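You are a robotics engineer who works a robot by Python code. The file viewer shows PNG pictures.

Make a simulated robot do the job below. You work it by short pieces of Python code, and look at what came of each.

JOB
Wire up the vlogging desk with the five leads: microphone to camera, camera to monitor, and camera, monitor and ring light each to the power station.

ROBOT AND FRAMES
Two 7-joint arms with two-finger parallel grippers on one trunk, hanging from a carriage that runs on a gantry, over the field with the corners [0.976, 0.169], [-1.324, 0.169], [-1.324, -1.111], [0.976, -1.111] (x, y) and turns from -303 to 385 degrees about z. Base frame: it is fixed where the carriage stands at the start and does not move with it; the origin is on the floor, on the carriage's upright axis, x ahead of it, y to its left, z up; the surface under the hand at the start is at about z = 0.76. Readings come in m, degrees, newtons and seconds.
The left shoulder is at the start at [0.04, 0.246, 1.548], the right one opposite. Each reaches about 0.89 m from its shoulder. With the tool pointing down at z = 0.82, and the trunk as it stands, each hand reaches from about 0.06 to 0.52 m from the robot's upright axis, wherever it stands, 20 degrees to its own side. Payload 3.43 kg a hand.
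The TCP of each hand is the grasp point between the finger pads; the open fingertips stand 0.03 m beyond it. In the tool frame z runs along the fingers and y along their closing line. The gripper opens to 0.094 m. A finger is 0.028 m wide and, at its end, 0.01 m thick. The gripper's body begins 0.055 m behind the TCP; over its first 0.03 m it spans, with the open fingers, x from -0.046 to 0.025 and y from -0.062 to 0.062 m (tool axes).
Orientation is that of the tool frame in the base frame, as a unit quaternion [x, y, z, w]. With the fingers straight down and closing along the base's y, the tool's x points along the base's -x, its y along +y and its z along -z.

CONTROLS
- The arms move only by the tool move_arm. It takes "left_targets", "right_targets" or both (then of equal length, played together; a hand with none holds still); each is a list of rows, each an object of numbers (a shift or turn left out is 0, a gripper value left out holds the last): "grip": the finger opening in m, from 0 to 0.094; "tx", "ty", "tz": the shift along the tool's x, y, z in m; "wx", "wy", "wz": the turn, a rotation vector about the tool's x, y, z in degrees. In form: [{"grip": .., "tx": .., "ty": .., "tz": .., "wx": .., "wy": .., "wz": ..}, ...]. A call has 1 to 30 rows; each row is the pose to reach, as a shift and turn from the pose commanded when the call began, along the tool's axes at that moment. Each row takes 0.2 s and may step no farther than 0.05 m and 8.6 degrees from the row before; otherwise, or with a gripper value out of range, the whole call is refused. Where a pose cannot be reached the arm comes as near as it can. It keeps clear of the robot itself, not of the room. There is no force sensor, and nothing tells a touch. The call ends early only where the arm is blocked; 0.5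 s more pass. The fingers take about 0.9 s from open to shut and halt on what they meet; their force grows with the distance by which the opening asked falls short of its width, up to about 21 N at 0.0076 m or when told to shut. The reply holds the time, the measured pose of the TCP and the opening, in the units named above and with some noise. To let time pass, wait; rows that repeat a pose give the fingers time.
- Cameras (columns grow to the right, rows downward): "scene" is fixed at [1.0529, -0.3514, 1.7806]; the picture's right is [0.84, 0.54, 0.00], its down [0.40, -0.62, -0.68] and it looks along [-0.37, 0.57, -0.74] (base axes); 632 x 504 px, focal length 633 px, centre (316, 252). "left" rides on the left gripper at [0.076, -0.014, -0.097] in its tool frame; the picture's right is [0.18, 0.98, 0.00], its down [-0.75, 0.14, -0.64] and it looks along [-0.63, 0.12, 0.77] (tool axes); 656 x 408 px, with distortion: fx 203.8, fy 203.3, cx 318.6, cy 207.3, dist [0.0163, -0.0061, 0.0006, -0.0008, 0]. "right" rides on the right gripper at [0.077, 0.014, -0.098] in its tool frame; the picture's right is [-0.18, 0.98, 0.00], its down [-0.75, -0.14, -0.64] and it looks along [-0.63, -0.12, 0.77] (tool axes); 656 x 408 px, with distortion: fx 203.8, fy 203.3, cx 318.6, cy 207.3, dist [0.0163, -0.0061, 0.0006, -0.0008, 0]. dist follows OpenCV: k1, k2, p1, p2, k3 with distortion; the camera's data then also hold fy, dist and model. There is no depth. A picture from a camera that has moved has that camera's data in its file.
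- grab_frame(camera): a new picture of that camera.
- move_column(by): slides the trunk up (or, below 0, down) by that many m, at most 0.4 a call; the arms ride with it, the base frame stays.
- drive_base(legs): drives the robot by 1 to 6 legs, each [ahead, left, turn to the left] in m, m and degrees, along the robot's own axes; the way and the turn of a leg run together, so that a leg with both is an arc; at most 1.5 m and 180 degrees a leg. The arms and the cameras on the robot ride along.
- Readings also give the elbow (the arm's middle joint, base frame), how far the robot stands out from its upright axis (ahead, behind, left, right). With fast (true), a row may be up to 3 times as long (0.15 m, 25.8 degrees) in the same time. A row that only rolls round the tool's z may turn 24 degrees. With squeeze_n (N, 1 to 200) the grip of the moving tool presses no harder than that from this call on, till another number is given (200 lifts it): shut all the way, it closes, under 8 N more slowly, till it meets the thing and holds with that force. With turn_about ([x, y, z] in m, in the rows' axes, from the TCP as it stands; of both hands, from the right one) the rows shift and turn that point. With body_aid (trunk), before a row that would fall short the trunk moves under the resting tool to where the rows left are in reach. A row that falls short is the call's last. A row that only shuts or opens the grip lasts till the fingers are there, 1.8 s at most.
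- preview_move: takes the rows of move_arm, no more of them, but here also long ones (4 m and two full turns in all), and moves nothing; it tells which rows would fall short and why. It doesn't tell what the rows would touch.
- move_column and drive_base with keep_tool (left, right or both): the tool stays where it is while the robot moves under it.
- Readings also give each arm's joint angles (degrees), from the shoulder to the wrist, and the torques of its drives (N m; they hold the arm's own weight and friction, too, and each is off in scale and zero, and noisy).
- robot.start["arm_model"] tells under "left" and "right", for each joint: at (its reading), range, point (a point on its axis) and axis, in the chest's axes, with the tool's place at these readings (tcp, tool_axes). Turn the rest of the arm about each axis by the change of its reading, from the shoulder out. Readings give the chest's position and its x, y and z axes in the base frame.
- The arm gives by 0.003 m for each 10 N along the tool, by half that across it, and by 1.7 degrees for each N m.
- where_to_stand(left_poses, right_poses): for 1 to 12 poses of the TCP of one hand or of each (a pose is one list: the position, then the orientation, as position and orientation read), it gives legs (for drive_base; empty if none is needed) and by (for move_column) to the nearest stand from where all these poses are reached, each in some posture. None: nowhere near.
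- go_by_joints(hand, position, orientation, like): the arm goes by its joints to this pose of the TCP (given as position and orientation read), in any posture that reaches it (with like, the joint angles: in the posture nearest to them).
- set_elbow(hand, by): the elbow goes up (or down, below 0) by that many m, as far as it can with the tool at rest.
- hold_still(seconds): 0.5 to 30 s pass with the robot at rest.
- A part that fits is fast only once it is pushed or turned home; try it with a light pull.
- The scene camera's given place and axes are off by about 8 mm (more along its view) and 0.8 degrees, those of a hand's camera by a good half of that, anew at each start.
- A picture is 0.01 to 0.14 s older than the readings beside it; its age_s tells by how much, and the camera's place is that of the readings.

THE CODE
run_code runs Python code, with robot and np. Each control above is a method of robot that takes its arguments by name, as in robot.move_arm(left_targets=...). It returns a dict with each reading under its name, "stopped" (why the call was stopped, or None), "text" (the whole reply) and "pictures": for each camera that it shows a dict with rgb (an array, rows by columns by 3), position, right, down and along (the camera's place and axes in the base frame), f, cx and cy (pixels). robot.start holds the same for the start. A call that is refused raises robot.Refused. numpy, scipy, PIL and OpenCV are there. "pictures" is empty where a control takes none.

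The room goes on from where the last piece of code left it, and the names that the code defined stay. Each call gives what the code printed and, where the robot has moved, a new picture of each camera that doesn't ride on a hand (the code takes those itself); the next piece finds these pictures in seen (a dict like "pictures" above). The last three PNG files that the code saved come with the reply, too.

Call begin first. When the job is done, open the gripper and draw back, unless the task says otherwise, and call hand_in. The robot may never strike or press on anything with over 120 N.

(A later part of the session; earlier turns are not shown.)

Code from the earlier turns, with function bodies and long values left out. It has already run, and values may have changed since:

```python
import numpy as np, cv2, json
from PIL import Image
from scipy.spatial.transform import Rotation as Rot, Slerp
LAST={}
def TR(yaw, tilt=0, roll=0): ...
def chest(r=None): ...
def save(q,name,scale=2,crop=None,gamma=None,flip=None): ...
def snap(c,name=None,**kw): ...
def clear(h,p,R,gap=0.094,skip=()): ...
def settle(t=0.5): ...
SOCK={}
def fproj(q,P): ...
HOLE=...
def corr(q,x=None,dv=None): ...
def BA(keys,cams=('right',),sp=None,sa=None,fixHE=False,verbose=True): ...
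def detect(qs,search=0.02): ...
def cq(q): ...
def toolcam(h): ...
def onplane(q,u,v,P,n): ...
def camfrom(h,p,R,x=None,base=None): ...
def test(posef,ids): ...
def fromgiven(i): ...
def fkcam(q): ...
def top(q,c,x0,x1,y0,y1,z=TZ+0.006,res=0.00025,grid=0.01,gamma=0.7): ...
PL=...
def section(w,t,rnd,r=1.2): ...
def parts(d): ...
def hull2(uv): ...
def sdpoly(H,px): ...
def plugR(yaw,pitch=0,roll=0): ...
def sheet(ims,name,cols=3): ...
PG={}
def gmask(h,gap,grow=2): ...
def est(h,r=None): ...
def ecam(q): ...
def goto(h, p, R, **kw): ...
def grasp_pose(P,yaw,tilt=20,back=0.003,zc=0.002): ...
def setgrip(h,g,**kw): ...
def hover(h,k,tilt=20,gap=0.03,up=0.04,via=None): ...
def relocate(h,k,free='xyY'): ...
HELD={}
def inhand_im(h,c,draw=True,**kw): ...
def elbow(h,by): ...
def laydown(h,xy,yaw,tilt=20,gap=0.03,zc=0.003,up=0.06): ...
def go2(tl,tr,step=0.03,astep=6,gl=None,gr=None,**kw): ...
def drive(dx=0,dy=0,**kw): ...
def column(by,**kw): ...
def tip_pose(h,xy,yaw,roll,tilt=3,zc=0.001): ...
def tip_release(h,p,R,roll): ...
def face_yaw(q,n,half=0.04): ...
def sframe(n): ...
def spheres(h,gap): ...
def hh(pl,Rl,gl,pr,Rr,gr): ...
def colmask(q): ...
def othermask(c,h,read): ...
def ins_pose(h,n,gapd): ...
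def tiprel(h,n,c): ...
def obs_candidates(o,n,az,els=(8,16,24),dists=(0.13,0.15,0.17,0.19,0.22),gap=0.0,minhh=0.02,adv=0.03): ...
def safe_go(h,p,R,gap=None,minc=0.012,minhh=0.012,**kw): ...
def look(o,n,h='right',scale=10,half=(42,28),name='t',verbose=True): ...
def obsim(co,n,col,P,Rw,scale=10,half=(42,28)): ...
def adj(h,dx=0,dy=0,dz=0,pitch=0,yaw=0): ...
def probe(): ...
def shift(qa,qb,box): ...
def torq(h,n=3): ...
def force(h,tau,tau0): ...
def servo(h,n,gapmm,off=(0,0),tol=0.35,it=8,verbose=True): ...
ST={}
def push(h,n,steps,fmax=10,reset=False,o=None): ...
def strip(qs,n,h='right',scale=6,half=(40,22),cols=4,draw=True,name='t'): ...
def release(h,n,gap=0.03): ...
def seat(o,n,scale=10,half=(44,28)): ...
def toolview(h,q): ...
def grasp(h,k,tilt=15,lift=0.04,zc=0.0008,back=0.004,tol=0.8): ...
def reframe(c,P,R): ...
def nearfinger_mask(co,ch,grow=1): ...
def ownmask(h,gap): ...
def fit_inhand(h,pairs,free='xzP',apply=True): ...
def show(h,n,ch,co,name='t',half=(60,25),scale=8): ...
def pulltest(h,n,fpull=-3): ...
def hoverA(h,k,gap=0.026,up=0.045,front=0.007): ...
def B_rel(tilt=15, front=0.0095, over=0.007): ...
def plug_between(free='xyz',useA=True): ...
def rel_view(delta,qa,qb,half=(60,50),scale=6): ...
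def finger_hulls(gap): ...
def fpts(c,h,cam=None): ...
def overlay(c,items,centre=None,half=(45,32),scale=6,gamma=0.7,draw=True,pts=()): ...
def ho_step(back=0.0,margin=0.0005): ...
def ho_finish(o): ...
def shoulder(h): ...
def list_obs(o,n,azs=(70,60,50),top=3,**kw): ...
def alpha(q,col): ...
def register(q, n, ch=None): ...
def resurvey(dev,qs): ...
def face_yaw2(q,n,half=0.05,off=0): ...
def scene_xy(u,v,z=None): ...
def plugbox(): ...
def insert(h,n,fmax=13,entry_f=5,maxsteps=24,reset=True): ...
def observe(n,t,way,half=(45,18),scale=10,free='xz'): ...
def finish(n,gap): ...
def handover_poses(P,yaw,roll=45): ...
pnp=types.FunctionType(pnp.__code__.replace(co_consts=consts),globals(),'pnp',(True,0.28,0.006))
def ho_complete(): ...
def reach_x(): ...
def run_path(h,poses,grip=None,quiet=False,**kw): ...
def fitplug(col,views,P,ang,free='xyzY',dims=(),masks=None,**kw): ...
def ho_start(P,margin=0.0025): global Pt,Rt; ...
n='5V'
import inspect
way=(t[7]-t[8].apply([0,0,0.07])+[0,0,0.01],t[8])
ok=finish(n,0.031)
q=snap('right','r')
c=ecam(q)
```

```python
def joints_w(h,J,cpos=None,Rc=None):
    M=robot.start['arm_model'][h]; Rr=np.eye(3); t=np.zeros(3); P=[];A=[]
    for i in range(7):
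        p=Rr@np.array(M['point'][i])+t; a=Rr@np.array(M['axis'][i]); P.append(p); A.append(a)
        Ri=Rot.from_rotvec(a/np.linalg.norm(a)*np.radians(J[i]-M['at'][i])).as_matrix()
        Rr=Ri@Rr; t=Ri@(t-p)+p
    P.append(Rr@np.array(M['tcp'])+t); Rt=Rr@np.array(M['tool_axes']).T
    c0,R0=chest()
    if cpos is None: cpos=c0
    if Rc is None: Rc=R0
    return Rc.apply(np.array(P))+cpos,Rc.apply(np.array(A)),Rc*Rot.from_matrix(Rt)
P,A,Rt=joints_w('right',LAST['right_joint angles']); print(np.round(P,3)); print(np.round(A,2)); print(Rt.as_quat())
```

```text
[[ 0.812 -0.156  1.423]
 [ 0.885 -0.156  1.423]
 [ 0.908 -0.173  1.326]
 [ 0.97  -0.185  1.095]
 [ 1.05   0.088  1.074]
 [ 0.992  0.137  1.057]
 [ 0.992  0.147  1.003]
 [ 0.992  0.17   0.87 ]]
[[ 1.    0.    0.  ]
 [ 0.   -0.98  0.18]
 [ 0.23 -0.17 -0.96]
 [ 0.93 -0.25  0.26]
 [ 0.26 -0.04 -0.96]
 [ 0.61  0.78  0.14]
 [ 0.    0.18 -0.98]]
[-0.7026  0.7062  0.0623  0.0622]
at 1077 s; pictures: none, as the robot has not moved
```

```python
from scipy.optimize import least_squares as lsq
def ik(h,p,R,J0,cpos=None,Rc=None,elb=None):
    M=robot.start['arm_model'][h]; rg=np.array(M['range'])
    def res(J):
        P,A,Rt=joints_w(h,J,cpos,Rc); r=np.r_[(P[7]-p)*1000,np.degrees((Rt*R.inv()).as_rotvec())*3]
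        if elb is not None: r=np.r_[r,(J[1]-elb)*0.5]
        else: r=np.r_[r,(J-J0)*0.005]
        return r
    s=lsq(res,np.clip(J0,rg[:,0]+.1,rg[:,1]-.1),bounds=(rg[:,0],rg[:,1])); return s.x,np.linalg.norm(s.fun[:6])
J0=np.array(LAST['right_joint angles'])
Pp=SOCK['ringPWR']-[0,0.0095+0.004,0]
for cx,cy in ((0.66,-0.2),(0.74,-0.2),(0.74,-0.12)):
  for roll in (0,-15,-25,-35):
    R=TR(90,20,roll); p=Pp-R.apply([-0.018,0,0.026])
    for j2 in (0,13,25):
        J,e=ik('right',p,R,J0,np.array([cx,cy,1.42]),elb=j2); P,A,_=joints_w('right',J,np.array([cx,cy,1.42]))
        print(cx,cy,roll,np.round(J),'e%.1f'%e,'elbow x %.3f J5 x %.3f J6 x %.3f'%(P[3,0]+.065,P[4,0]+.066,P[5,0]))
```

```text
0.66 -0.2 0 [ 15.   0.  37.  66.  -6. -62. -32.] e0.0 elbow x 0.990 J5 x 1.140 J6 x 1.110
0.66 -0.2 0 [ 11.  13.  22.  64. -29. -56.   4.] e0.0 elbow x 1.058 J5 x 1.181 J6 x 1.110
0.66 -0.2 0 [ 11.  25.   5.  62. -39. -47.  29.] e0.0 elbow x 1.116 J5 x 1.204 J6 x 1.110
0.66 -0.2 -15 [ 11.   0.  22.  69.  16. -53. -40.] e0.0 elbow x 0.983 J5 x 1.079 J6 x 1.059
0.66 -0.2 -15 [  7.  13.   7.  70.  -0. -56.  -9.] e0.0 elbow x 1.051 J5 x 1.111 J6 x 1.059
0.66 -0.2 -15 [  7.  25.  -7.  69. -15. -54.  19.] e0.0 elbow x 1.111 J5 x 1.139 J6 x 1.059
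0.66 -0.2 -25 [ 10.   0.  14.  67.  29. -46. -46.] e0.0 elbow x 0.979 J5 x 1.041 J6 x 1.027
0.66 -0.2 -25 [  7.  13.  -3.  68.  19. -53. -19.] e0.0 elbow x 1.046 J5 x 1.065 J6 x 1.027
0.66 -0.2 -25 [  8.  25. -17.  69.   5. -57.   9.] e0.0 elbow x 1.106 J5 x 1.095 J6 x 1.027
0.66 -0.2 -35 [ 11.   0.   8.  62.  40. -37. -49.] e0.0 elbow x 0.975 J5 x 1.007 J6 x 0.997
0.66 -0.2 -35 [  9.  13. -13.  63.  35. -49. -25.] e0.0 elbow x 1.040 J5 x 1.026 J6 x 0.997
0.66 -0.2 -35 [ 11.  25. -29.  65.  24. -57.   1.] e0.0 elbow x 1.100 J5 x 1.055 J6 x 0.997
0.74 -0.2 0 [  8.   0.  22.  73.  -9. -62. -13.] e0.0 elbow x 1.063 J5 x 1.161 J6 x 1.110
0.74 -0.2 0 [  7.  13.   8.  71. -27. -57.  18.] e0.0 elbow x 1.132 J5 x 1.196 J6 x 1.110
0.74 -0.2 0 [  9.  25.  -7.  70. -36. -49.  42.] e0.0 elbow x 1.190 J5 x 1.215 J6 x 1.110
0.74 -0.2 -15 [  7.   0.   7.  73.  22. -55. -31.] e0.0 elbow x 1.055 J5 x 1.088 J6 x 1.059
0.74 -0.2 -15 [  5.  13.  -6.  74.   6. -59.  -1.] e0.0 elbow x 1.124 J5 x 1.120 J6 x 1.059
0.74 -0.2 -15 [  8.  25. -19.  74. -11. -59.  29.] e0.0 elbow x 1.185 J5 x 1.151 J6 x 1.059
0.74 -0.2 -25 [  8.   0.  -1.  69.  38. -49. -38.] e0.0 elbow x 1.050 J5 x 1.046 J6 x 1.027
0.74 -0.2 -25 [  7.  13. -17.  71.  28. -58. -12.] e0.0 elbow x 1.118 J5 x 1.073 J6 x 1.027
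0.74 -0.2 -25 [ 11.  25. -31.  72.   9. -63.  18.] e0.0 elbow x 1.180 J5 x 1.108 J6 x 1.027
0.74 -0.2 -35 [ 11.   0.  -9.  62.  49. -42. -41.] e0.0 elbow x 1.046 J5 x 1.012 J6 x 0.997
0.74 -0.2 -35 [ 12.  13. -29.  63.  43. -56. -18.] e0.0 elbow x 1.112 J5 x 1.036 J6 x 0.997
0.74 -0.2 -35 [ 16.  25. -46.  67.  26. -66.  12.] e0.0 elbow x 1.174 J5 x 1.072 J6 x 0.997
0.74 -0.12 0 [ -5.   0.  23.  87. -21. -62.  -2.] e0.0 elbow x 1.063 J5 x 1.173 J6 x 1.110
0.74 -0.12 0 [ -7.  13.  12.  86. -32. -57.  23.] e0.0 elbow x 1.134 J5 x 1.201 J6 x 1.110
0.74 -0.12 0 [ -7.  25.  -0.  85. -36. -51.  42.] e0.0 elbow x 1.194 J5 x 1.216 J6 x 1.110
0.74 -0.12 -15 [ -7.  -0.   7.  88.  20. -57. -28.] e0.0 elbow x 1.055 J5 x 1.090 J6 x 1.059
0.74 -0.12 -15 [ -9.  13.  -3.  89.   9. -60.  -3.] e0.0 elbow x 1.126 J5 x 1.118 J6 x 1.059
0.74 -0.12 -15 [ -7.  25. -13.  89.  -4. -60.  21.] e0.0 elbow x 1.188 J5 x 1.145 J6 x 1.059
0.74 -0.12 -25 [ -6.   0.  -1.  84.  39. -50. -40.] e0.0 elbow x 1.050 J5 x 1.045 J6 x 1.027
0.74 -0.12 -25 [ -6.  13. -14.  85.  35. -57. -19.] e0.0 elbow x 1.120 J5 x 1.065 J6 x 1.027
0.74 -0.12 -25 [ -4.  25. -26.  86.  24. -63.   4.] e0.0 elbow x 1.182 J5 x 1.093 J6 x 1.027
0.74 -0.12 -35 [ -3.   0.  -8.  78.  53. -42. -46.] e0.0 elbow x 1.047 J5 x 1.009 J6 x 0.997
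0.74 -0.12 -35 [ -2.  13. -25.  78.  53. -54. -28.] e0.0 elbow x 1.115 J5 x 1.025 J6 x 0.997
0.74 -0.12 -35 [  2.  25. -40.  79.  47. -64.  -7.] e0.0 elbow x 1.176 J5 x 1.051 J6 x 0.997
at 1077 s; pictures: none, as the robot has not moved
```

```python
PG['y1']=('yellow',np.array([0.992,0.166,0.7659]),np.array([91.,0,0]))
PG['y2']=('yellow',np.array([1.102,0.143,0.7659]),np.array([-8.,0,0]))
a=[relocate('right','y1'),relocate('right','y2')]
safe_go('right',[1.0,0.16,0.87],TR(40,15)); print(reach_x())
safe_go('right',[1.02,0.155,0.86],TR(0,20)); print(reach_x())
a.append(hover('right','y2',tilt=20,gap=0.028,up=0.04)); print(reach_x())
sheet(a,'t',3)
```

```text
y1 [0.9917 0.1653 0.7659] [91.6  0.   0. ] moved [-0.3 -0.7  0. ] e 0.193 J [-10.3, 13.0, 17.3, 98.2, -65.7, -70.5, 52.5]
y2 [1.1016 0.1448 0.7659] [-8.7  0.   0. ] moved [-0.4  1.8  0. ] e 0.141 J [-10.3, 13.0, 17.3, 98.2, -65.7, -70.5, 52.5]
right at [1.0012 0.158  0.8691] err mm [ 1.2 -2.  -0.9] ang 0.21 gap 0.0308 J [-18.0, 16.3, 4.9, 105.2, -24.1, -77.3, 75.7]
1.0574
right at [1.0212 0.1543 0.8593] err mm [ 1.2 -0.7 -0.7] ang 0.3 gap 0.0308 J [-13.2, 22.2, -7.5, 99.6, 1.9, -87.0, 100.3]
1.0834
clear (np.float64(0.042200000000000015), 'table', 16)
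y2 [1.1006 0.1465 0.7659] [-8.8  0.   0. ] moved [-1.   1.7  0. ] e 0.128 J [-12.4, 19.6, 0.3, 92.1, 3.2, -83.3, 99.0]
1.1054
at 1087 s; pictures: scene, t.png
```

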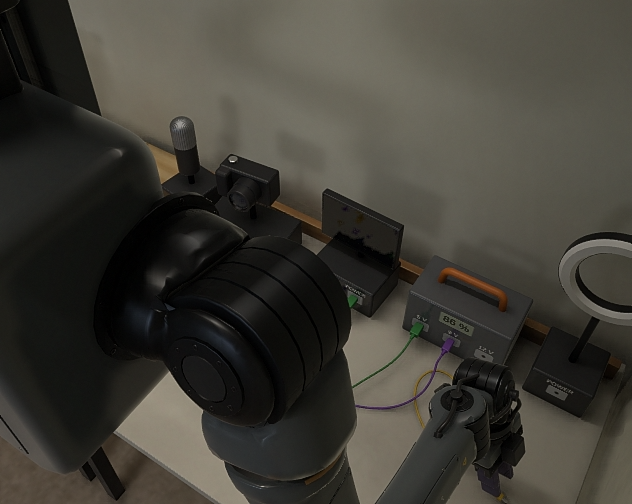

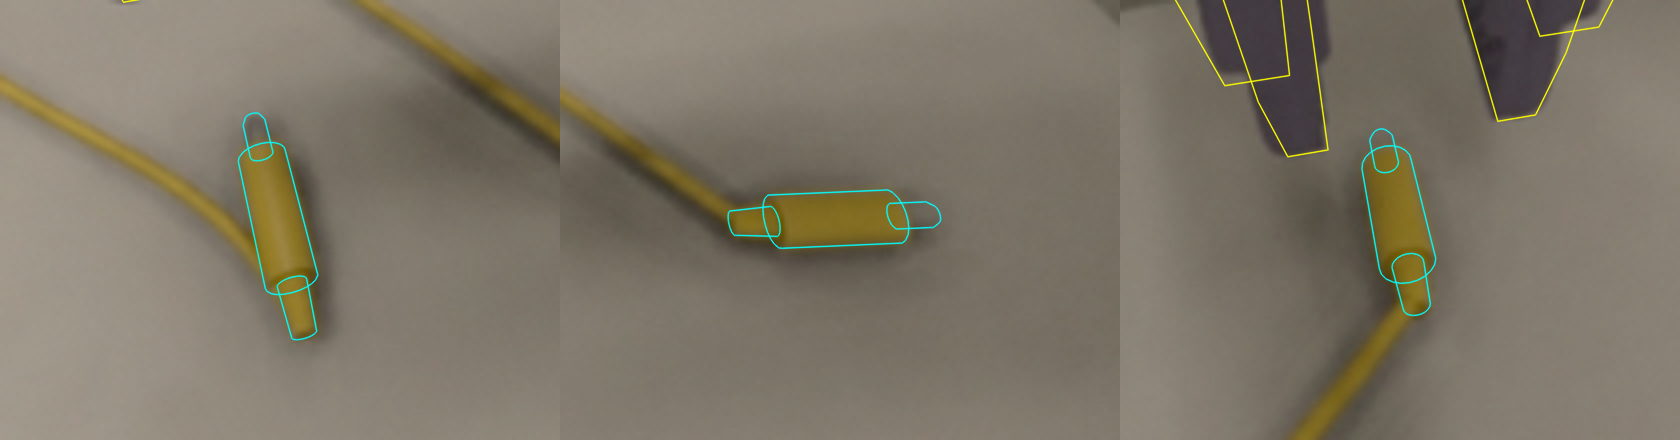

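```python
a=[hover('right','y2',tilt=15,gap=0.028,up=0.025)]
a+=grasp('right','y2',tilt=15,lift=0.045,zc=0.0008,back=0.004)
print(reach_x()); sheet(a,'t',3)
```

```text
clear (np.float64(0.027200000000000002), 'table', 16)
y2 [1.1011 0.1463 0.7659] [-8.9  0.   0. ] moved [ 0.4 -0.3  0. ] e 0.13 J [-11.2, 14.1, 7.7, 89.0, -0.6, -80.4, 94.3]
no plates
grasp err (along, side, up) [0.1 0.3 2.3] plates 0
no plates
grasp err (along, side, up) [ 0.   1.  -1.1] plates 0
no plates
grasp err (along, side, up) [-0.3 -0.1 -0.2] plates 0
gap 0.011 0.011 plug in tool [-17.5   0.   33.2]
1.1134
at 1097 s; pictures: scene, t.png
```

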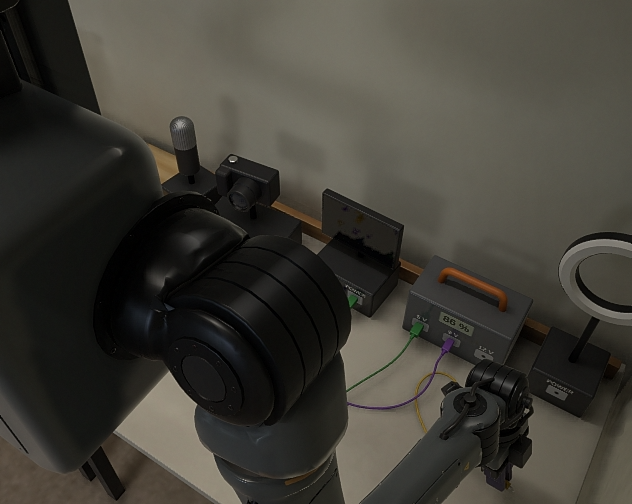

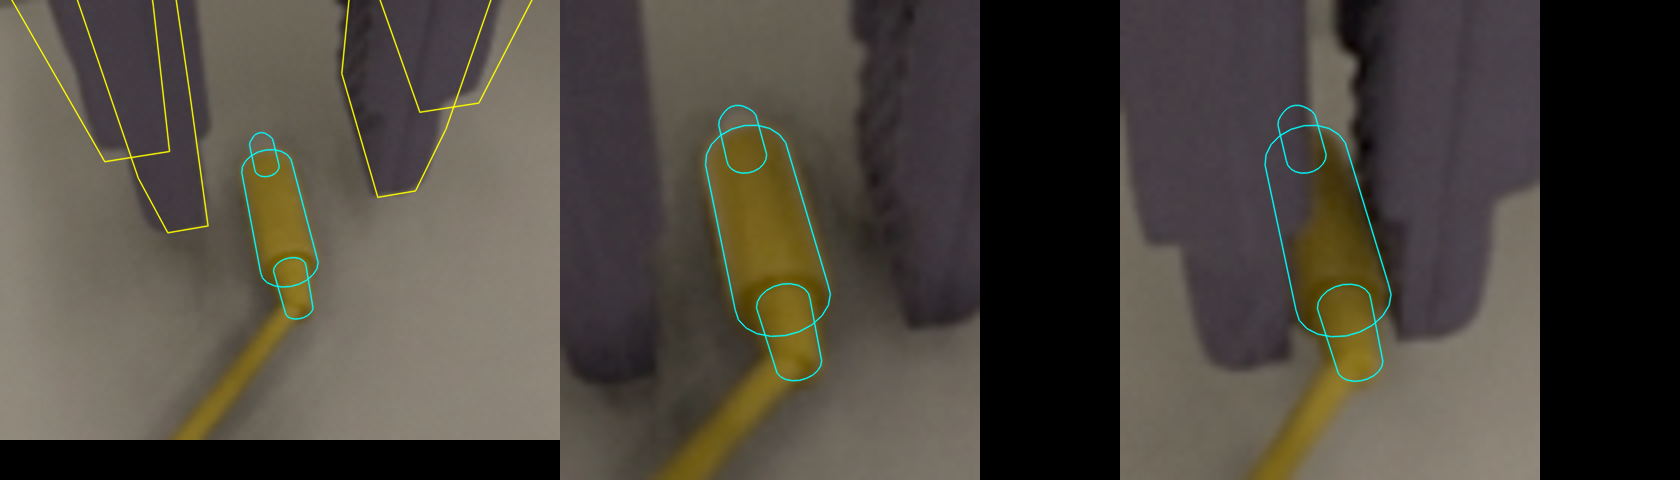

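```python
def setroll(h,r):
    H=HELD[h]; H['R']=H['R']*plugR(0,0,r-H.get('roll',0)); H['roll']=r
n='ringPWR'; setroll('right',20)
p,R=ins_pose('right',n,0.012); print(p,(R*TR(90,15,-20).inv()).as_rotvec(degrees=True),clear('right',*ins_pose('right',n,-0.0095),0.028))
safe_go('right',[1.075,0.18,0.85],TR(25,15,-8)); print(reach_x())
safe_go('right',[1.08,0.21,0.85],TR(60,15,-15)); print(reach_x())
safe_go('right',[1.09,0.245,0.845],R); print(reach_x(),LAST['right_elbow'])
snap('right','r')
```

```text
[1.1007 0.3058 0.8279] [0. 0. 0.] (np.float64(0.003384415189487344), 'ring', 0)
right at [1.0751 0.1791 0.8487] err mm [ 0.1 -0.9 -1.3] ang 0.24 gap 0.011 J [-8.2, 18.2, 6.4, 90.5, -15.8, -83.3, 76.0]
1.1094
right at [1.0814 0.2107 0.8506] err mm [1.4 0.7 0.6] ang 0.27 gap 0.011 J [-4.6, 28.8, -3.4, 87.5, -30.5, -74.9, 65.5]
1.1234
tuck elbow [0.9932, -0.1609, 1.1011] 1.12
right at [1.0897 0.245  0.8424] err mm [-0.3  0.  -2.6] ang 0.37 gap 0.011 J [-5.7, 21.2, 0.4, 85.5, -1.6, -65.0, 3.5]
1.1254 [1.0064, -0.1564, 1.1073]
at 1105 s; pictures: scene, r.png
```

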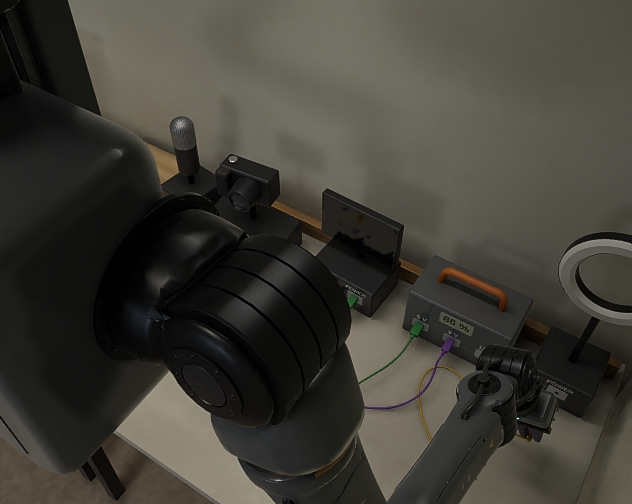

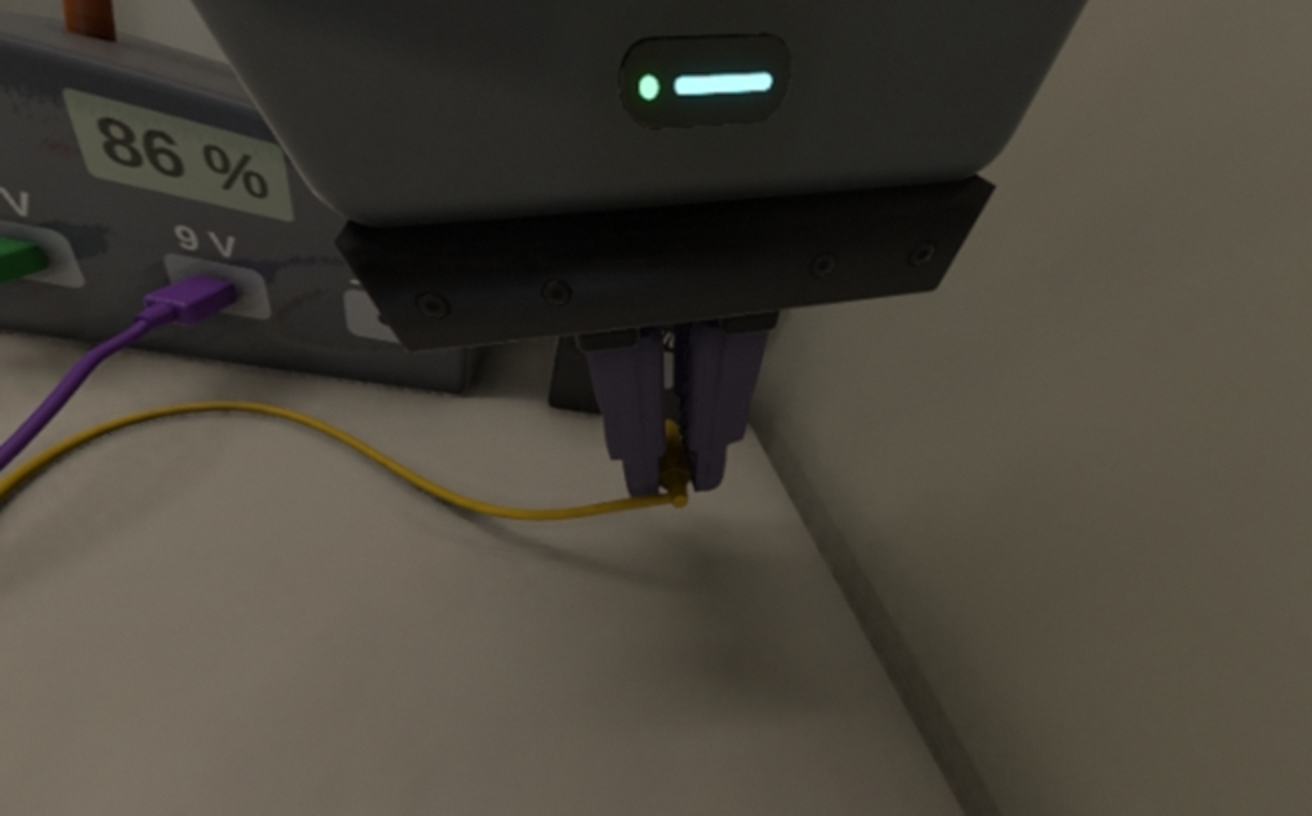

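```python
elbow('right',-0.04)
drive(0.04,0.02,keep_tool='right'); print(reach_x(),LAST['right_elbow'],LAST['right_joint angles'])
```

```text
right elbow [0.9588, -0.1503, 1.0913] [-4.5, 11.4, 7.0, 85.1, 14.1, -63.9, -20.5] [0.469, 0.094, 0.524, 0.482] None
drive None [0.6814, -0.1815, 90.0] [0.6006 0.1387 0.9595] [1.0922 0.2417 0.844 ] [0.449, 0.094, 0.524, 0.442]
1.1234 [0.9953, -0.156, 1.0907] [-8.6, 11.8, 0.3, 90.3, 20.4, -65.4, -19.2]
at 1110 s; pictures: scene
```

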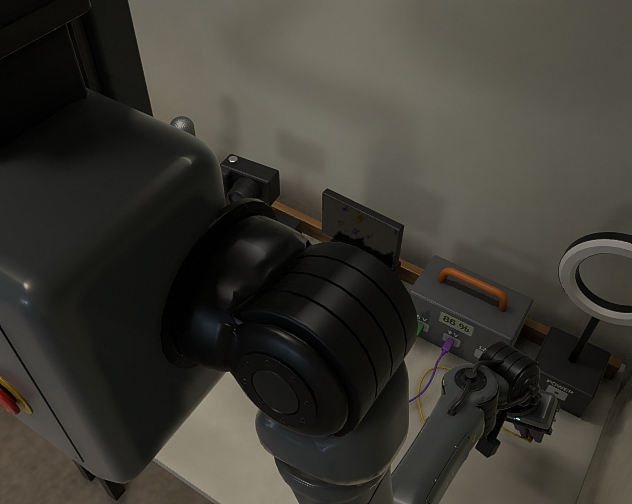

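```python
elbow('right',-0.03)
drive(0.045,0.03,keep_tool='right'); print(reach_x(),LAST['right_elbow'],LAST['right_joint angles'])
p,R=ins_pose('right',n,0.012)
safe_go('right',p-sframe(n).apply([0.025,0,-0.008]),R)
goto('right',p,R,step=0.015); settle()
print(reach_x(),LAST['right_elbow'],LAST['right_joint angles'])
ch=pnp(snap('right','r')); print(tiprel('right',n,ch))
C=list_obs('left',n,azs=(70,60,50,42),top=2,els=(8,16,24))
```

```text
right elbow [0.9653, -0.1486, 1.0883] [-7.4, 6.4, 4.1, 89.8, 27.3, -63.6, -31.3] [0.449, 0.094, 0.524, 0.442] None
drive None [0.7256, -0.1454, 90.4] [0.6445 0.1708 0.9603] [1.0921 0.2433 0.8434] [0.419, 0.094, 0.524, 0.398]
1.1236000000000002 [1.0116, -0.1473, 1.0894] [-12.5, 7.3, -4.4, 95.3, 36.1, -64.2, -30.9]
right at [1.1029 0.2793 0.8355] err mm [ 2.2 -1.5 -0.4] ang 0.27 gap 0.011 J [-6.5, 6.6, -2.5, 88.4, 32.8, -63.4, -30.1]
right at [1.0988 0.3077 0.829 ] err mm [-0.3 -0.3  0.5] ang 0.32 gap 0.011 J [-1.3, 6.5, -3.7, 82.1, 32.7, -62.7, -29.4]
1.1286 [1.0089, -0.0815, 1.0853] [-1.4, 6.5, -3.7, 82.2, 32.7, -62.7, -29.4]
right pnp {'9V': np.float64(0.38), '12V': np.float64(0.84)} shift [ 1.77 -1.19  1.91] [0.01 0.05 0.12] sd [0.31 0.6  0.45] res 0.2
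(array([-12.3263,   0.2516,   2.9301]), array([ 0.1434, -0.1602, -0.1647]))
at 1115 s; pictures: scene, r.png
```

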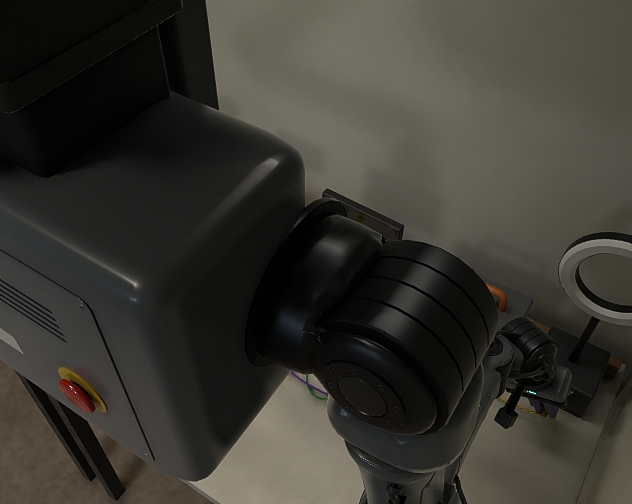

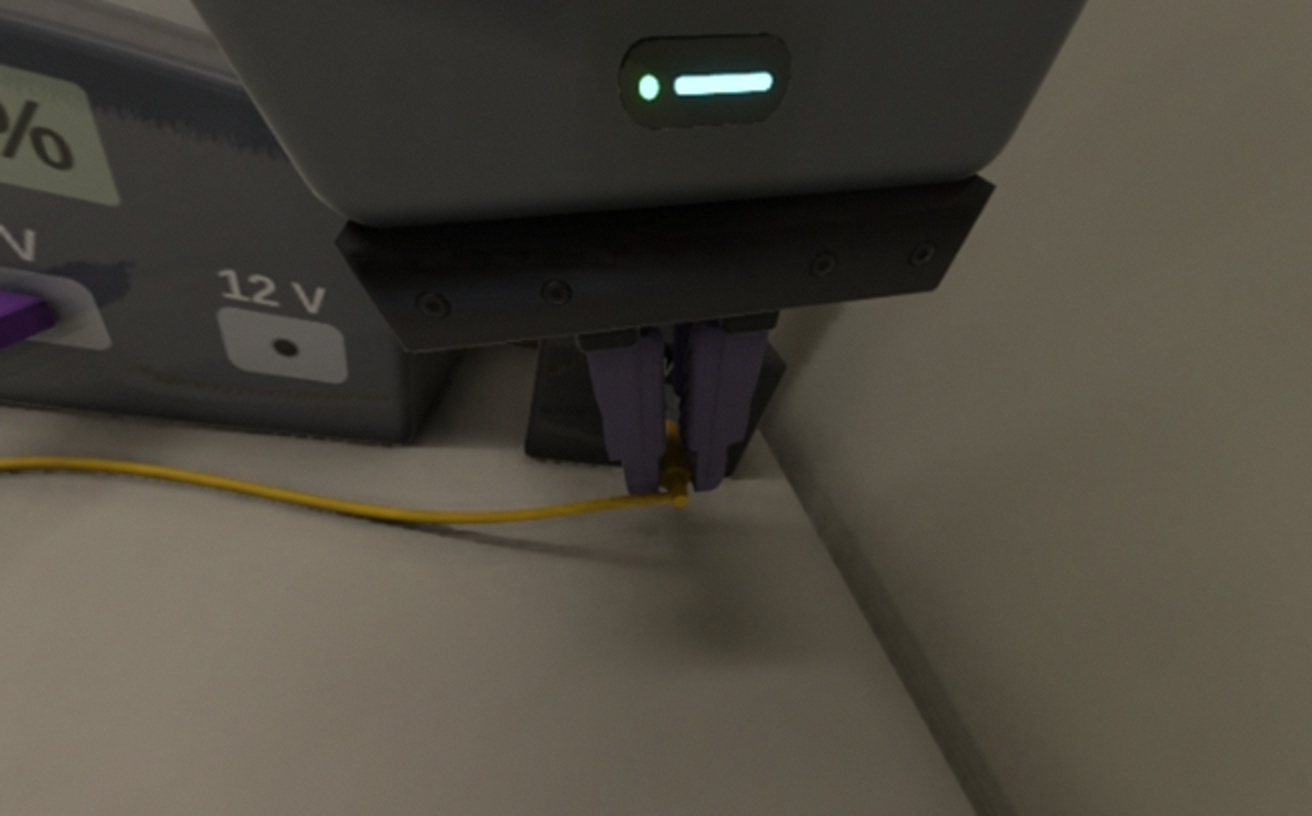

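```python
for az in (80,70,60,50,42):
    Cc=obs_candidates('left',n,az,els=(8,16,24),dists=(0.19,0.22,0.26,0.30,0.34))
    Cc=[(t,np.linalg.norm(t[7]-t[8].apply([0,0,0.19])-shoulder('left'))) for t in Cc]
    print(az,len(Cc))
    for lim in (0.72,0.68,0.65):
        for t,d in [x for x in Cc if x[1]<lim][:2]: print('  ',lim,np.round(t[:7],3),t[7],round(d,3))
```

```text
80 32
   0.72 [  1.135  24.      0.34  -40.     60.      0.03    0.047] [0.9171 0.2167 0.9588] 0.648
   0.72 [  0.975  24.      0.34  -30.     60.      0.031   0.027] [0.9286 0.2375 0.9588] 0.643
   0.68 [  1.135  24.      0.34  -40.     60.      0.03    0.047] [0.9171 0.2167 0.9588] 0.648
   0.68 [  0.975  24.      0.34  -30.     60.      0.031   0.027] [0.9286 0.2375 0.9588] 0.643
   0.65 [  1.135  24.      0.34  -40.     60.      0.03    0.047] [0.9171 0.2167 0.9588] 0.648
   0.65 [  0.975  24.      0.34  -30.     60.      0.031   0.027] [0.9286 0.2375 0.9588] 0.643
70 70
   0.72 [  1.147  16.      0.3   -30.     60.      0.051   0.022] [0.9635 0.1928 0.9032] 0.667
   0.72 [  1.135  24.      0.34  -30.     60.      0.072   0.038] [0.9426 0.1852 0.9588] 0.617
   0.68 [  1.147  16.      0.3   -30.     60.      0.051   0.022] [0.9635 0.1928 0.9032] 0.667
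   0.68 [  1.135  24.      0.34  -30.     60.      0.072   0.038] [0.9426 0.1852 0.9588] 0.617
   0.65 [  1.135  24.      0.34  -30.     60.      0.072   0.038] [0.9426 0.1852 0.9588] 0.617
   0.65 [  1.012  16.      0.34  -30.     60.      0.057   0.055] [0.9274 0.1796 0.9143] 0.634
60 64
   0.72 [  1.135  24.      0.34  -20.     60.      0.121   0.026] [0.9732 0.1585 0.9588] 0.597
   0.72 [  1.042   8.      0.3   -20.     60.      0.054   0.034] [0.9849 0.1653 0.8623] 0.67
   0.68 [  1.135  24.      0.34  -20.     60.      0.121   0.026] [0.9732 0.1585 0.9588] 0.597
   0.68 [  1.042   8.      0.3   -20.     60.      0.054   0.034] [0.9849 0.1653 0.8623] 0.67
   0.65 [  1.135  24.      0.34  -20.     60.      0.121   0.026] [0.9732 0.1585 0.9588] 0.597
   0.65 [  1.012  16.      0.34  -20.     60.      0.106   0.044] [0.9592 0.1504 0.9143] 0.614
50 70
   0.72 [ 1.136  8.     0.3   80.    60.     0.025  0.057] [0.8921 0.2916 0.8623] 0.649
   0.72 [  1.135  24.      0.34  -10.     60.      0.151   0.02 ] [1.008  0.1376 0.9588] 0.589
   0.68 [ 1.136  8.     0.3   80.    60.     0.025  0.057] [0.8921 0.2916 0.8623] 0.649
   0.68 [  1.135  24.      0.34  -10.     60.      0.151   0.02 ] [1.008  0.1376 0.9588] 0.589
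   0.65 [ 1.136  8.     0.3   80.    60.     0.025  0.057] [0.8921 0.2916 0.8623] 0.649
   0.65 [  1.135  24.      0.34  -10.     60.      0.151   0.02 ] [1.008  0.1376 0.9588] 0.589
42 67
   0.72 [ 1.311  8.     0.26  88.    60.     0.02   0.026] [0.9284 0.2913 0.8567] 0.689
   0.72 [ 1.136  8.     0.3   88.    60.     0.028  0.05 ] [0.9019 0.2618 0.8623] 0.658
   0.68 [ 1.136  8.     0.3   88.    60.     0.028  0.05 ] [0.9019 0.2618 0.8623] 0.658
   0.68 [ 1.135 24.     0.34  -2.    60.     0.129  0.02 ] [1.0381 0.1254 0.9588] 0.591
   0.65 [ 1.135 24.     0.34  -2.    60.     0.129  0.02 ] [1.0381 0.1254 0.9588] 0.591
   0.65 [ 1.063 24.     0.3   98.    30.     0.037  0.026] [0.8951 0.2664 0.8724] 0.642
at 1115 s; pictures: none, as the robot has not moved
```

```python
Cc=obs_candidates('left',n,70,els=(16,),dists=(0.34,)); t=[x for x in Cc if abs(x[3]+30)<1 and x[4]==60][0]; print(t[:8])
way=(t[7]-t[8].apply([0,0,0.09])+[0,-0.03,0.01],t[8]); print(way[0])
safe_go('left',[0.74,0.15,0.97],TR(20,45))
safe_go('left',*way); safe_go('left',t[7],t[8]); settle()
ch=pnp(snap('right')); ql=snap('left','l'); co=register(ql,n,ch); print(tiprel('right',n,ch))
show('right',n,ch,co,half=(40,18),scale=11)
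```

```text
(np.float64(1.0124470009078068), 16, 0.34, np.float64(-30.000000000000007), 60, np.float64(0.057), np.float64(0.055), array([0.9274, 0.1796, 0.9143]))
[0.8599 0.1886 0.9693]
left at [0.7416 0.1493 0.9717] err mm [ 1.6 -0.7  1.7] ang 0.36 gap 0.0001 J [16.1, 39.7, -65.7, 119.2, -27.1, -35.1, 38.1]
left at [0.861  0.1861 0.9707] err mm [ 1.1 -2.5  1.4] ang 0.24 gap 0.0001 J [43.9, 11.5, -74.7, 73.8, -59.1, 13.7, 15.6]
left at [0.9303 0.1769 0.9174] err mm [ 2.9 -2.7  3.1] ang 0.14 gap 0.0001 J [43.8, -3.4, -80.8, 51.5, -54.0, 18.1, 8.7]
right pnp {'9V': np.float64(0.38), '12V': np.float64(0.85)} shift [ 1.55 -1.3   1.06] [0.   0.03 0.12] sd [0.3  0.6  0.43] res 0.18
register shift mm [0.06 0.17 0.38] rms/con 0.07 vis 1.0
(array([-12.2473,  -0.1048,   2.4037]), array([ 0.1425, -0.1594, -0.1649]))
at 1122 s; pictures: scene, l.png, t.png
```

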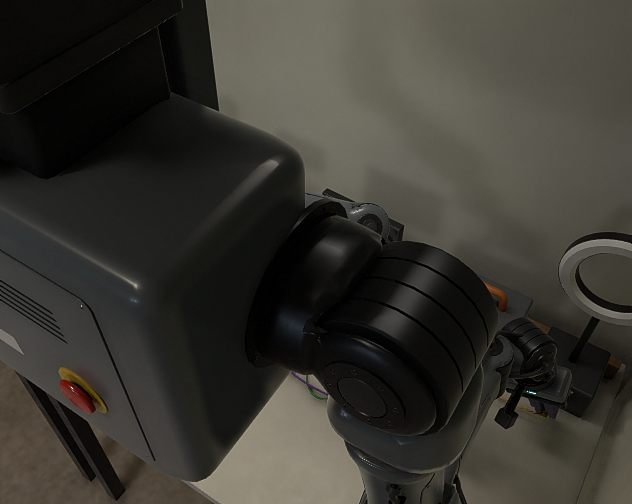

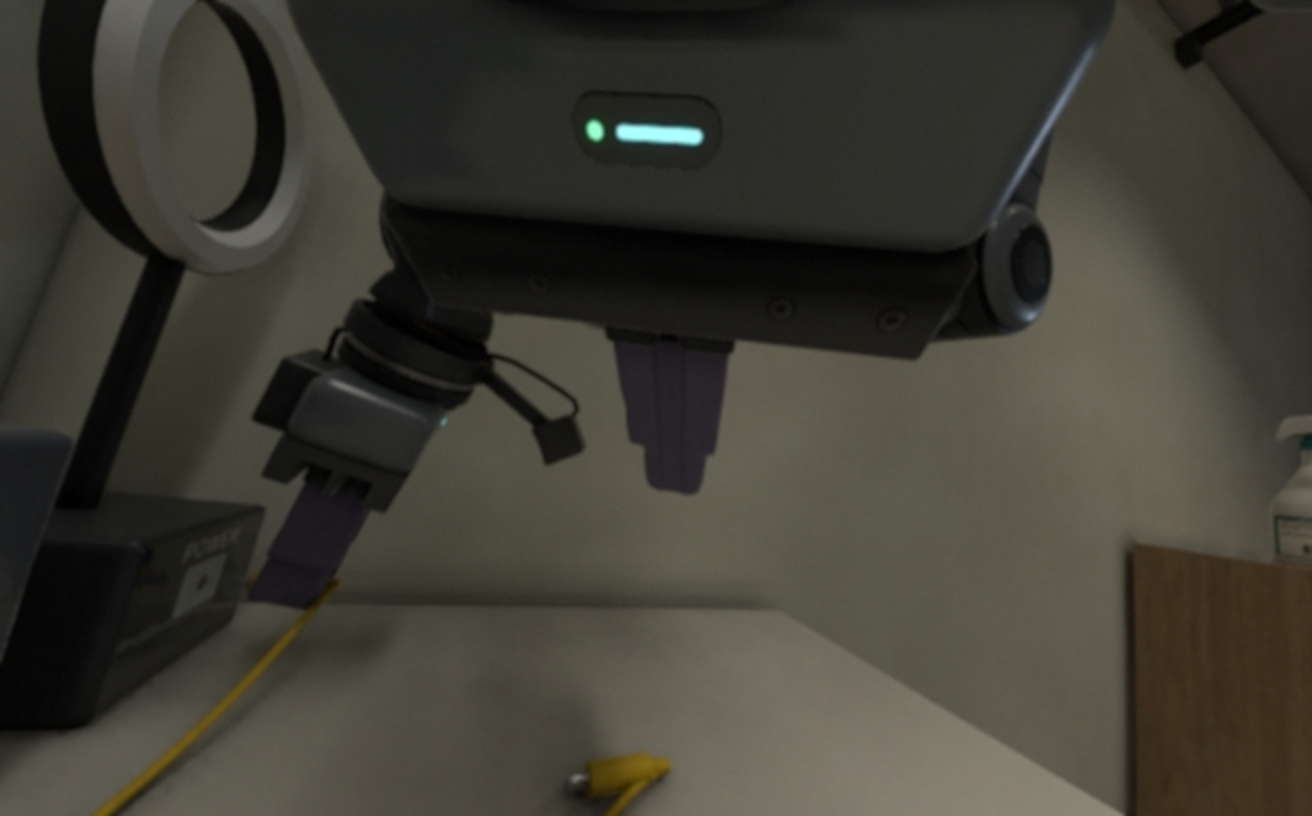

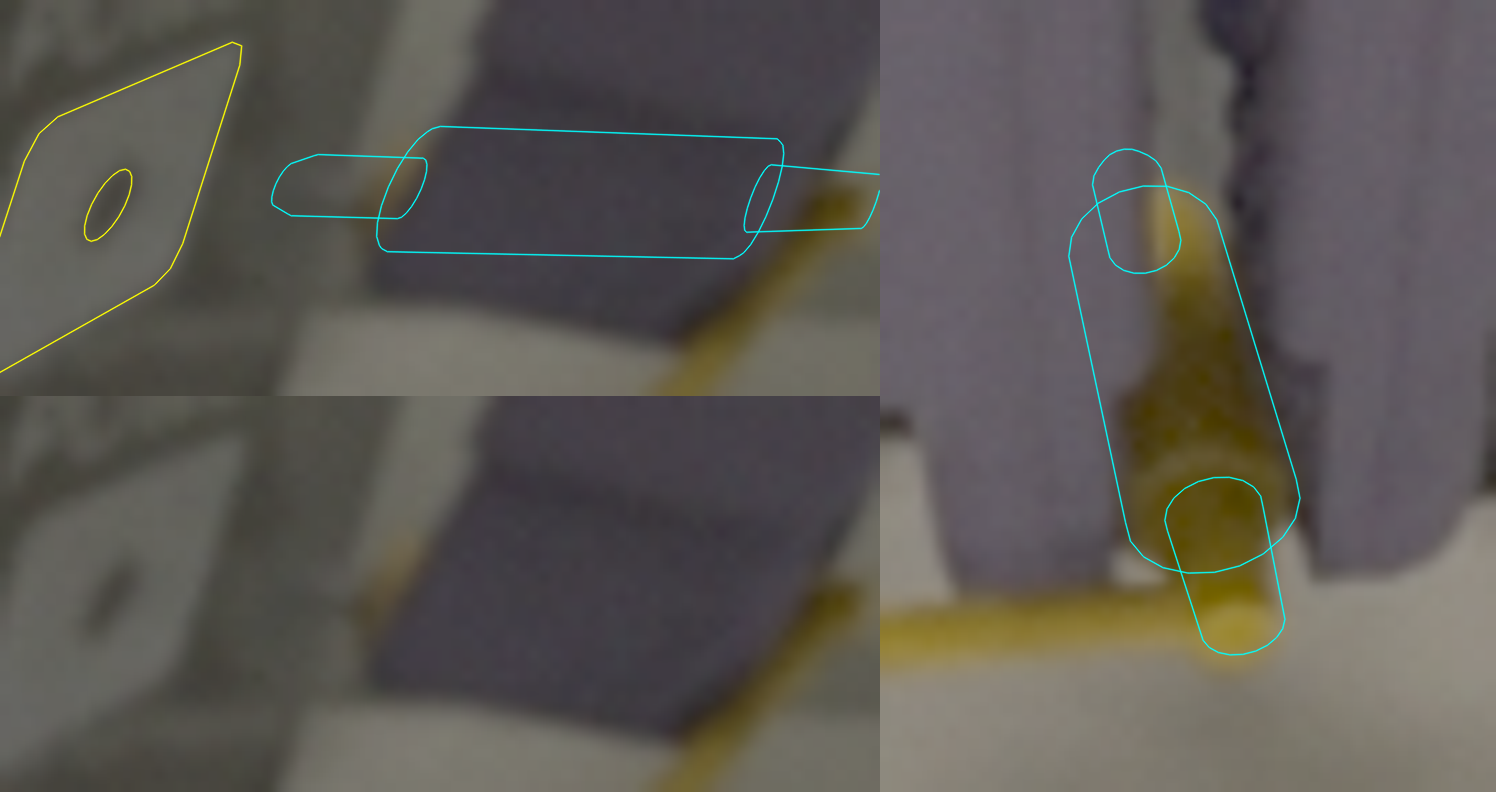

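```python
def avg(cam,k=5):
    qs=[snap(cam) for i in range(k)]; q=dict(qs[-1]); q['rgb']=np.mean([x['rgb'].astype(float) for x in qs],0); return q
def crop_hi(c,q,pt,half=(36,18),scale=12,draw=None):
    ce=fproj(c,[pt])[0]; X,Y=np.meshgrid(np.arange(-half[0],half[0],1/scale),np.arange(-half[1],half[1],1/scale))
    a=cv2.remap(q['rgb'].astype(np.float32),(ce[0]-X).astype(np.float32),(ce[1]-Y).astype(np.float32),cv2.INTER_CUBIC)
    lo,hi=np.percentile(a,0.5),np.percentile(a,99.5); a=np.clip((a-lo)/(hi-lo)*255,0,255).astype(np.uint8); b=a.copy()
    for P3,col in draw or []:
        u=hull2(fproj(c,P3)); u=(ce-u+half)*scale; cv2.polylines(b,[np.round(u).astype(np.int32)],True,col,1,cv2.LINE_AA)
    return np.vstack([b,a])
def sideview(n,name='t',k=5,half=(36,18),scale=14):
    ch=pnp(snap('right'),False); q=avg('left',k); q8=dict(q); q8['rgb']=np.round(q['rgb']).astype(np.uint8); co=register(q8,n,ch)
    H=HELD['right']; P=ch['tp']+ch['tR'].apply(H['P']); Rw=ch['tR']*H['R']; Rs=sframe(n); kk,hw,hh_=HOLE[n]
    hole=SOCK[n]+Rs.apply(np.c_[np.zeros(20),section(hw,hh_,True,0.3)])/1000
    dr=[(Rw.apply(x)+P,(0,255,255)) for x in parts(PL[H['col']])]+[(hole,(255,255,0))]+[(ch['tR'].apply(F)+ch['tp'],(255,100,100)) for F in finger_hulls(ch['gap'])]
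    print(tiprel('right',n,ch)); Image.fromarray(crop_hi(co,q,P-Rw.apply([0.01,0,0]),half,scale,dr)).save(name+'.png'); return ch,co
c=servo('right',n,3.0,tol=0.45,it=5)
ch,co=sideview(n)
```

```text
servo tip [-12.26  -0.13   2.41] ang [ 0.14 -0.16 -0.16] 2
servo tip [-1.82  0.28 -0.29] ang [ 0.07 -0.16 -0.15] 2
servo tip [-2.95 -0.44 -0.29] ang [ 0.08 -0.16 -0.16] 2
register shift mm [ 0.28 -0.23  0.6 ] rms/con 0.18 vis 0.83
(array([-2.95  , -0.4416, -0.2803]), array([ 0.0878, -0.163 , -0.1618]))
at 1124 s; pictures: scene, t.png
```

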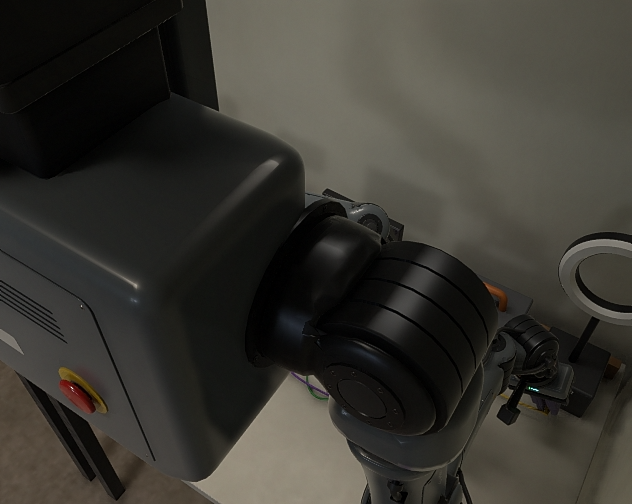

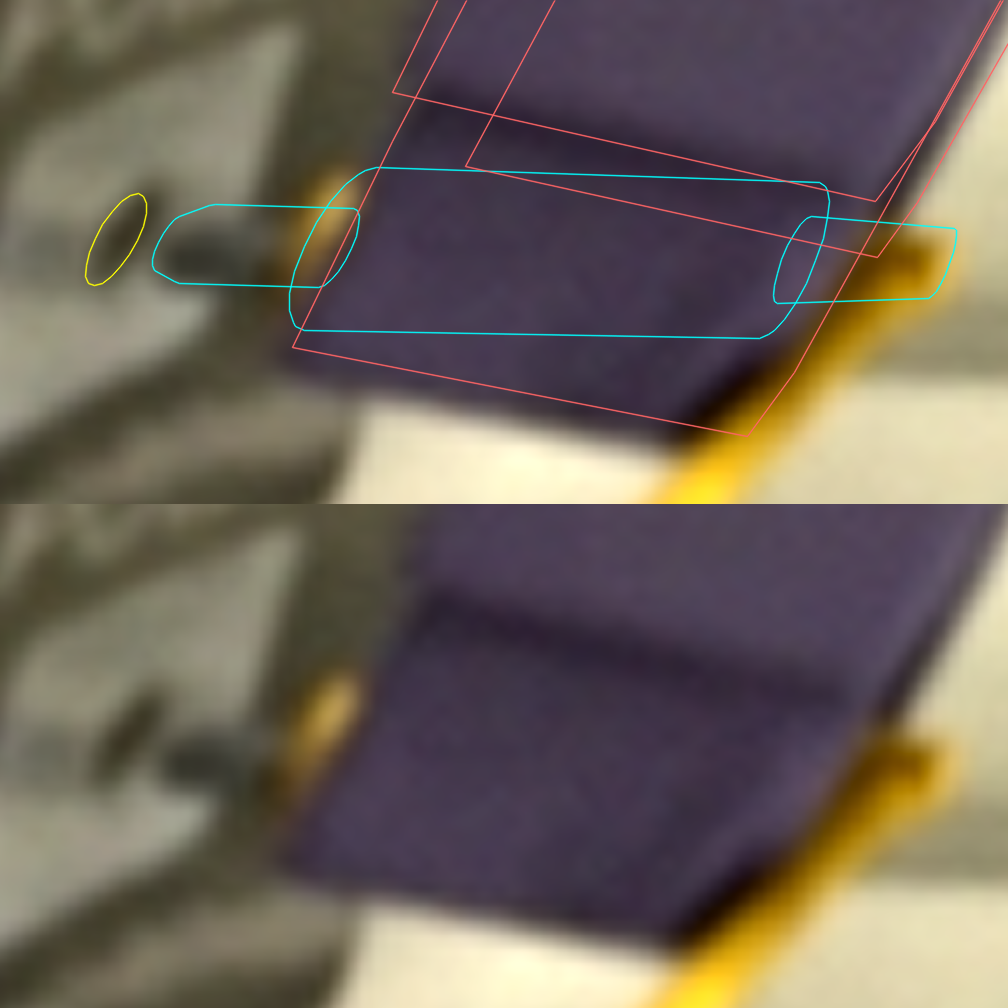

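```python
adj('right',dz=-0.6)
c=servo('right',n,2.5,tol=0.35,it=6)
ok=insert('right',n); print(ok)
ch,co=sideview(n)
```

```text
servo tip [-2.92 -0.41 -0.92] ang [ 0.08 -0.16 -0.16] 2
servo tip [-3.   -0.49  0.1 ] ang [ 0.11 -0.21 -0.17] 2
servo tip [-1.75 -0.8   0.04] ang [ 0.09 -0.17 -0.13] 2
servo tip [-1.91  0.29 -0.17] ang [ 0.12 -0.17 -0.16] 2
cmd [-0.7  0.3 -0.1] cam [-1.5  0.6  0. ] F [ 0.2 -0.1 -0.3] 2
cmd [ 0.5  0.3 -0.1] cam [ 0.4  0.2 -0.6] F [0.  0.1 0.2] 2
cmd [ 1.7  0.3 -0.1] cam [ 0.4  0.2 -0.6] F [ 0.3 -0.  -0.2] 2
cmd [ 2.9  0.3 -0.1] cam [ 0.5  0.3 -0.8] F [ 2.2  0.9 -0.9] 2
cmd [ 4.1  0.3 -0.1] cam [ 0.6 -0.6 -0.8] F [ 3.6  1.2 -0.8] 2
cmd [ 5.3  0.1 -0.1] cam [ 4.  -1.  -1.1] F [ 4.8  2.4 -1.4] 1
cmd [ 6.8 -0.3  0.1] cam [ 4.6 -1.2 -0.9] F [ 5.6  2.3 -1.6] 1
cmd [ 8.3 -0.6  0.3] cam [ 5.9 -0.9 -1.4] F [ 7.2  1.7 -2.6] 1
cmd [ 9.8 -0.9  0.7] cam [ 6.3 -0.7 -1.6] F [ 7.9  2.5 -1.1] 1
cmd [11.3 -1.3  0.7] cam [ 7.1 -0.8 -1.5] F [10.4  0.7 -2.9] 1
cmd [12.8 -1.3  1.1] cam [ 9.4 -0.8 -1.6] F [ 7.9  0.9 -1.6] 1
cmd [14.3 -1.3  1.4] cam [10.9 -0.8 -1.8] F [ 8.1  0.5 -1.8] 1
cmd [15.8 -1.3  1.6] cam [11.4 -0.8 -1.6] F [11.1  0.8 -3.2] 1
cmd [17.3 -1.3  2.1] cam [12.1 -0.5 -2. ] F [13.8  0.2 -2.5] 1
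force limit at depth 12.1 of 9.5
False
register failed
(array([12.0958, -0.534 , -1.9838]), array([-0.2797, -1.053 , -0.1753]))
at 1150 s; pictures: scene, t.png
```

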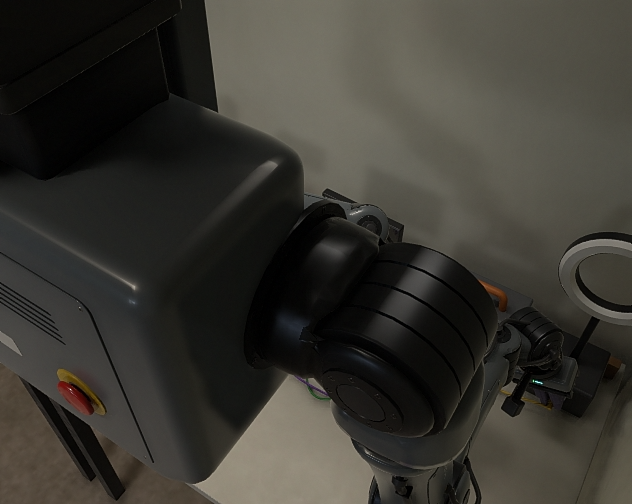

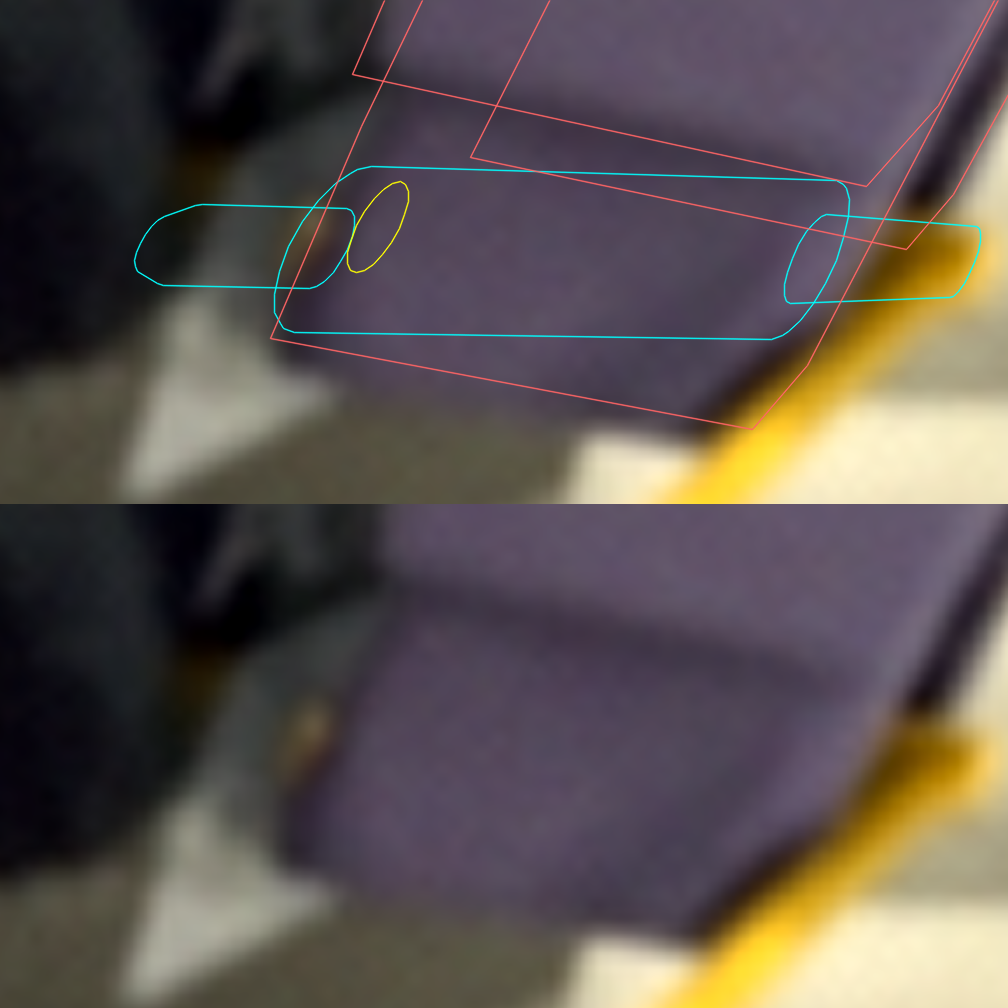

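```python
ST['t']=ST['t']-[1.5,0,0]
ok=pulltest('right',n); print('held',ok)
if ok:
    release('right',n,gap=0.028); plugbox(); print(reach_x())
    sheet(seat('left',n,scale=8,half=(45,24))+seat('right',n,scale=8,half=(45,24)),'t',2)
```

```text
pull cmd [14.3 -1.3  1.5] cam [11.4 -0.9 -1.3] F [ 9.3  1.2 -1.8]
pull cmd [11.3 -1.4  0.8] cam [11.6 -0.7 -1.6] F [2.8 1.9 1.6]
pull cmd [ 9.  -1.6 -0.1] cam [11.6 -0.8 -1.5] F [-2.4  1.3  3.7]
pull cmd [ 8.  -1.8 -0.8] cam [11.4 -0.9 -1.4] F [-2.   0.6 -1.7]
pull cmd [ 7.  -1.9 -0.9] cam [11.6 -0.7 -1.6] F [-3.5  0.4 -1.4]
held True
1.1356
left pnp {'ringPWR': np.float64(0.39)} shift [ 0.48 -0.54  0.88] [ 0.02 -0.05 -0.04] sd [0.96 0.6  0.61] res 0.03
right pnp {'12V': np.float64(1.0)} shift [0.23 0.35 0.26] [ 0.01  0.   -0.01] sd [0.46 0.75 0.66] res 0.0
at 1162 s; pictures: scene, t.png
```

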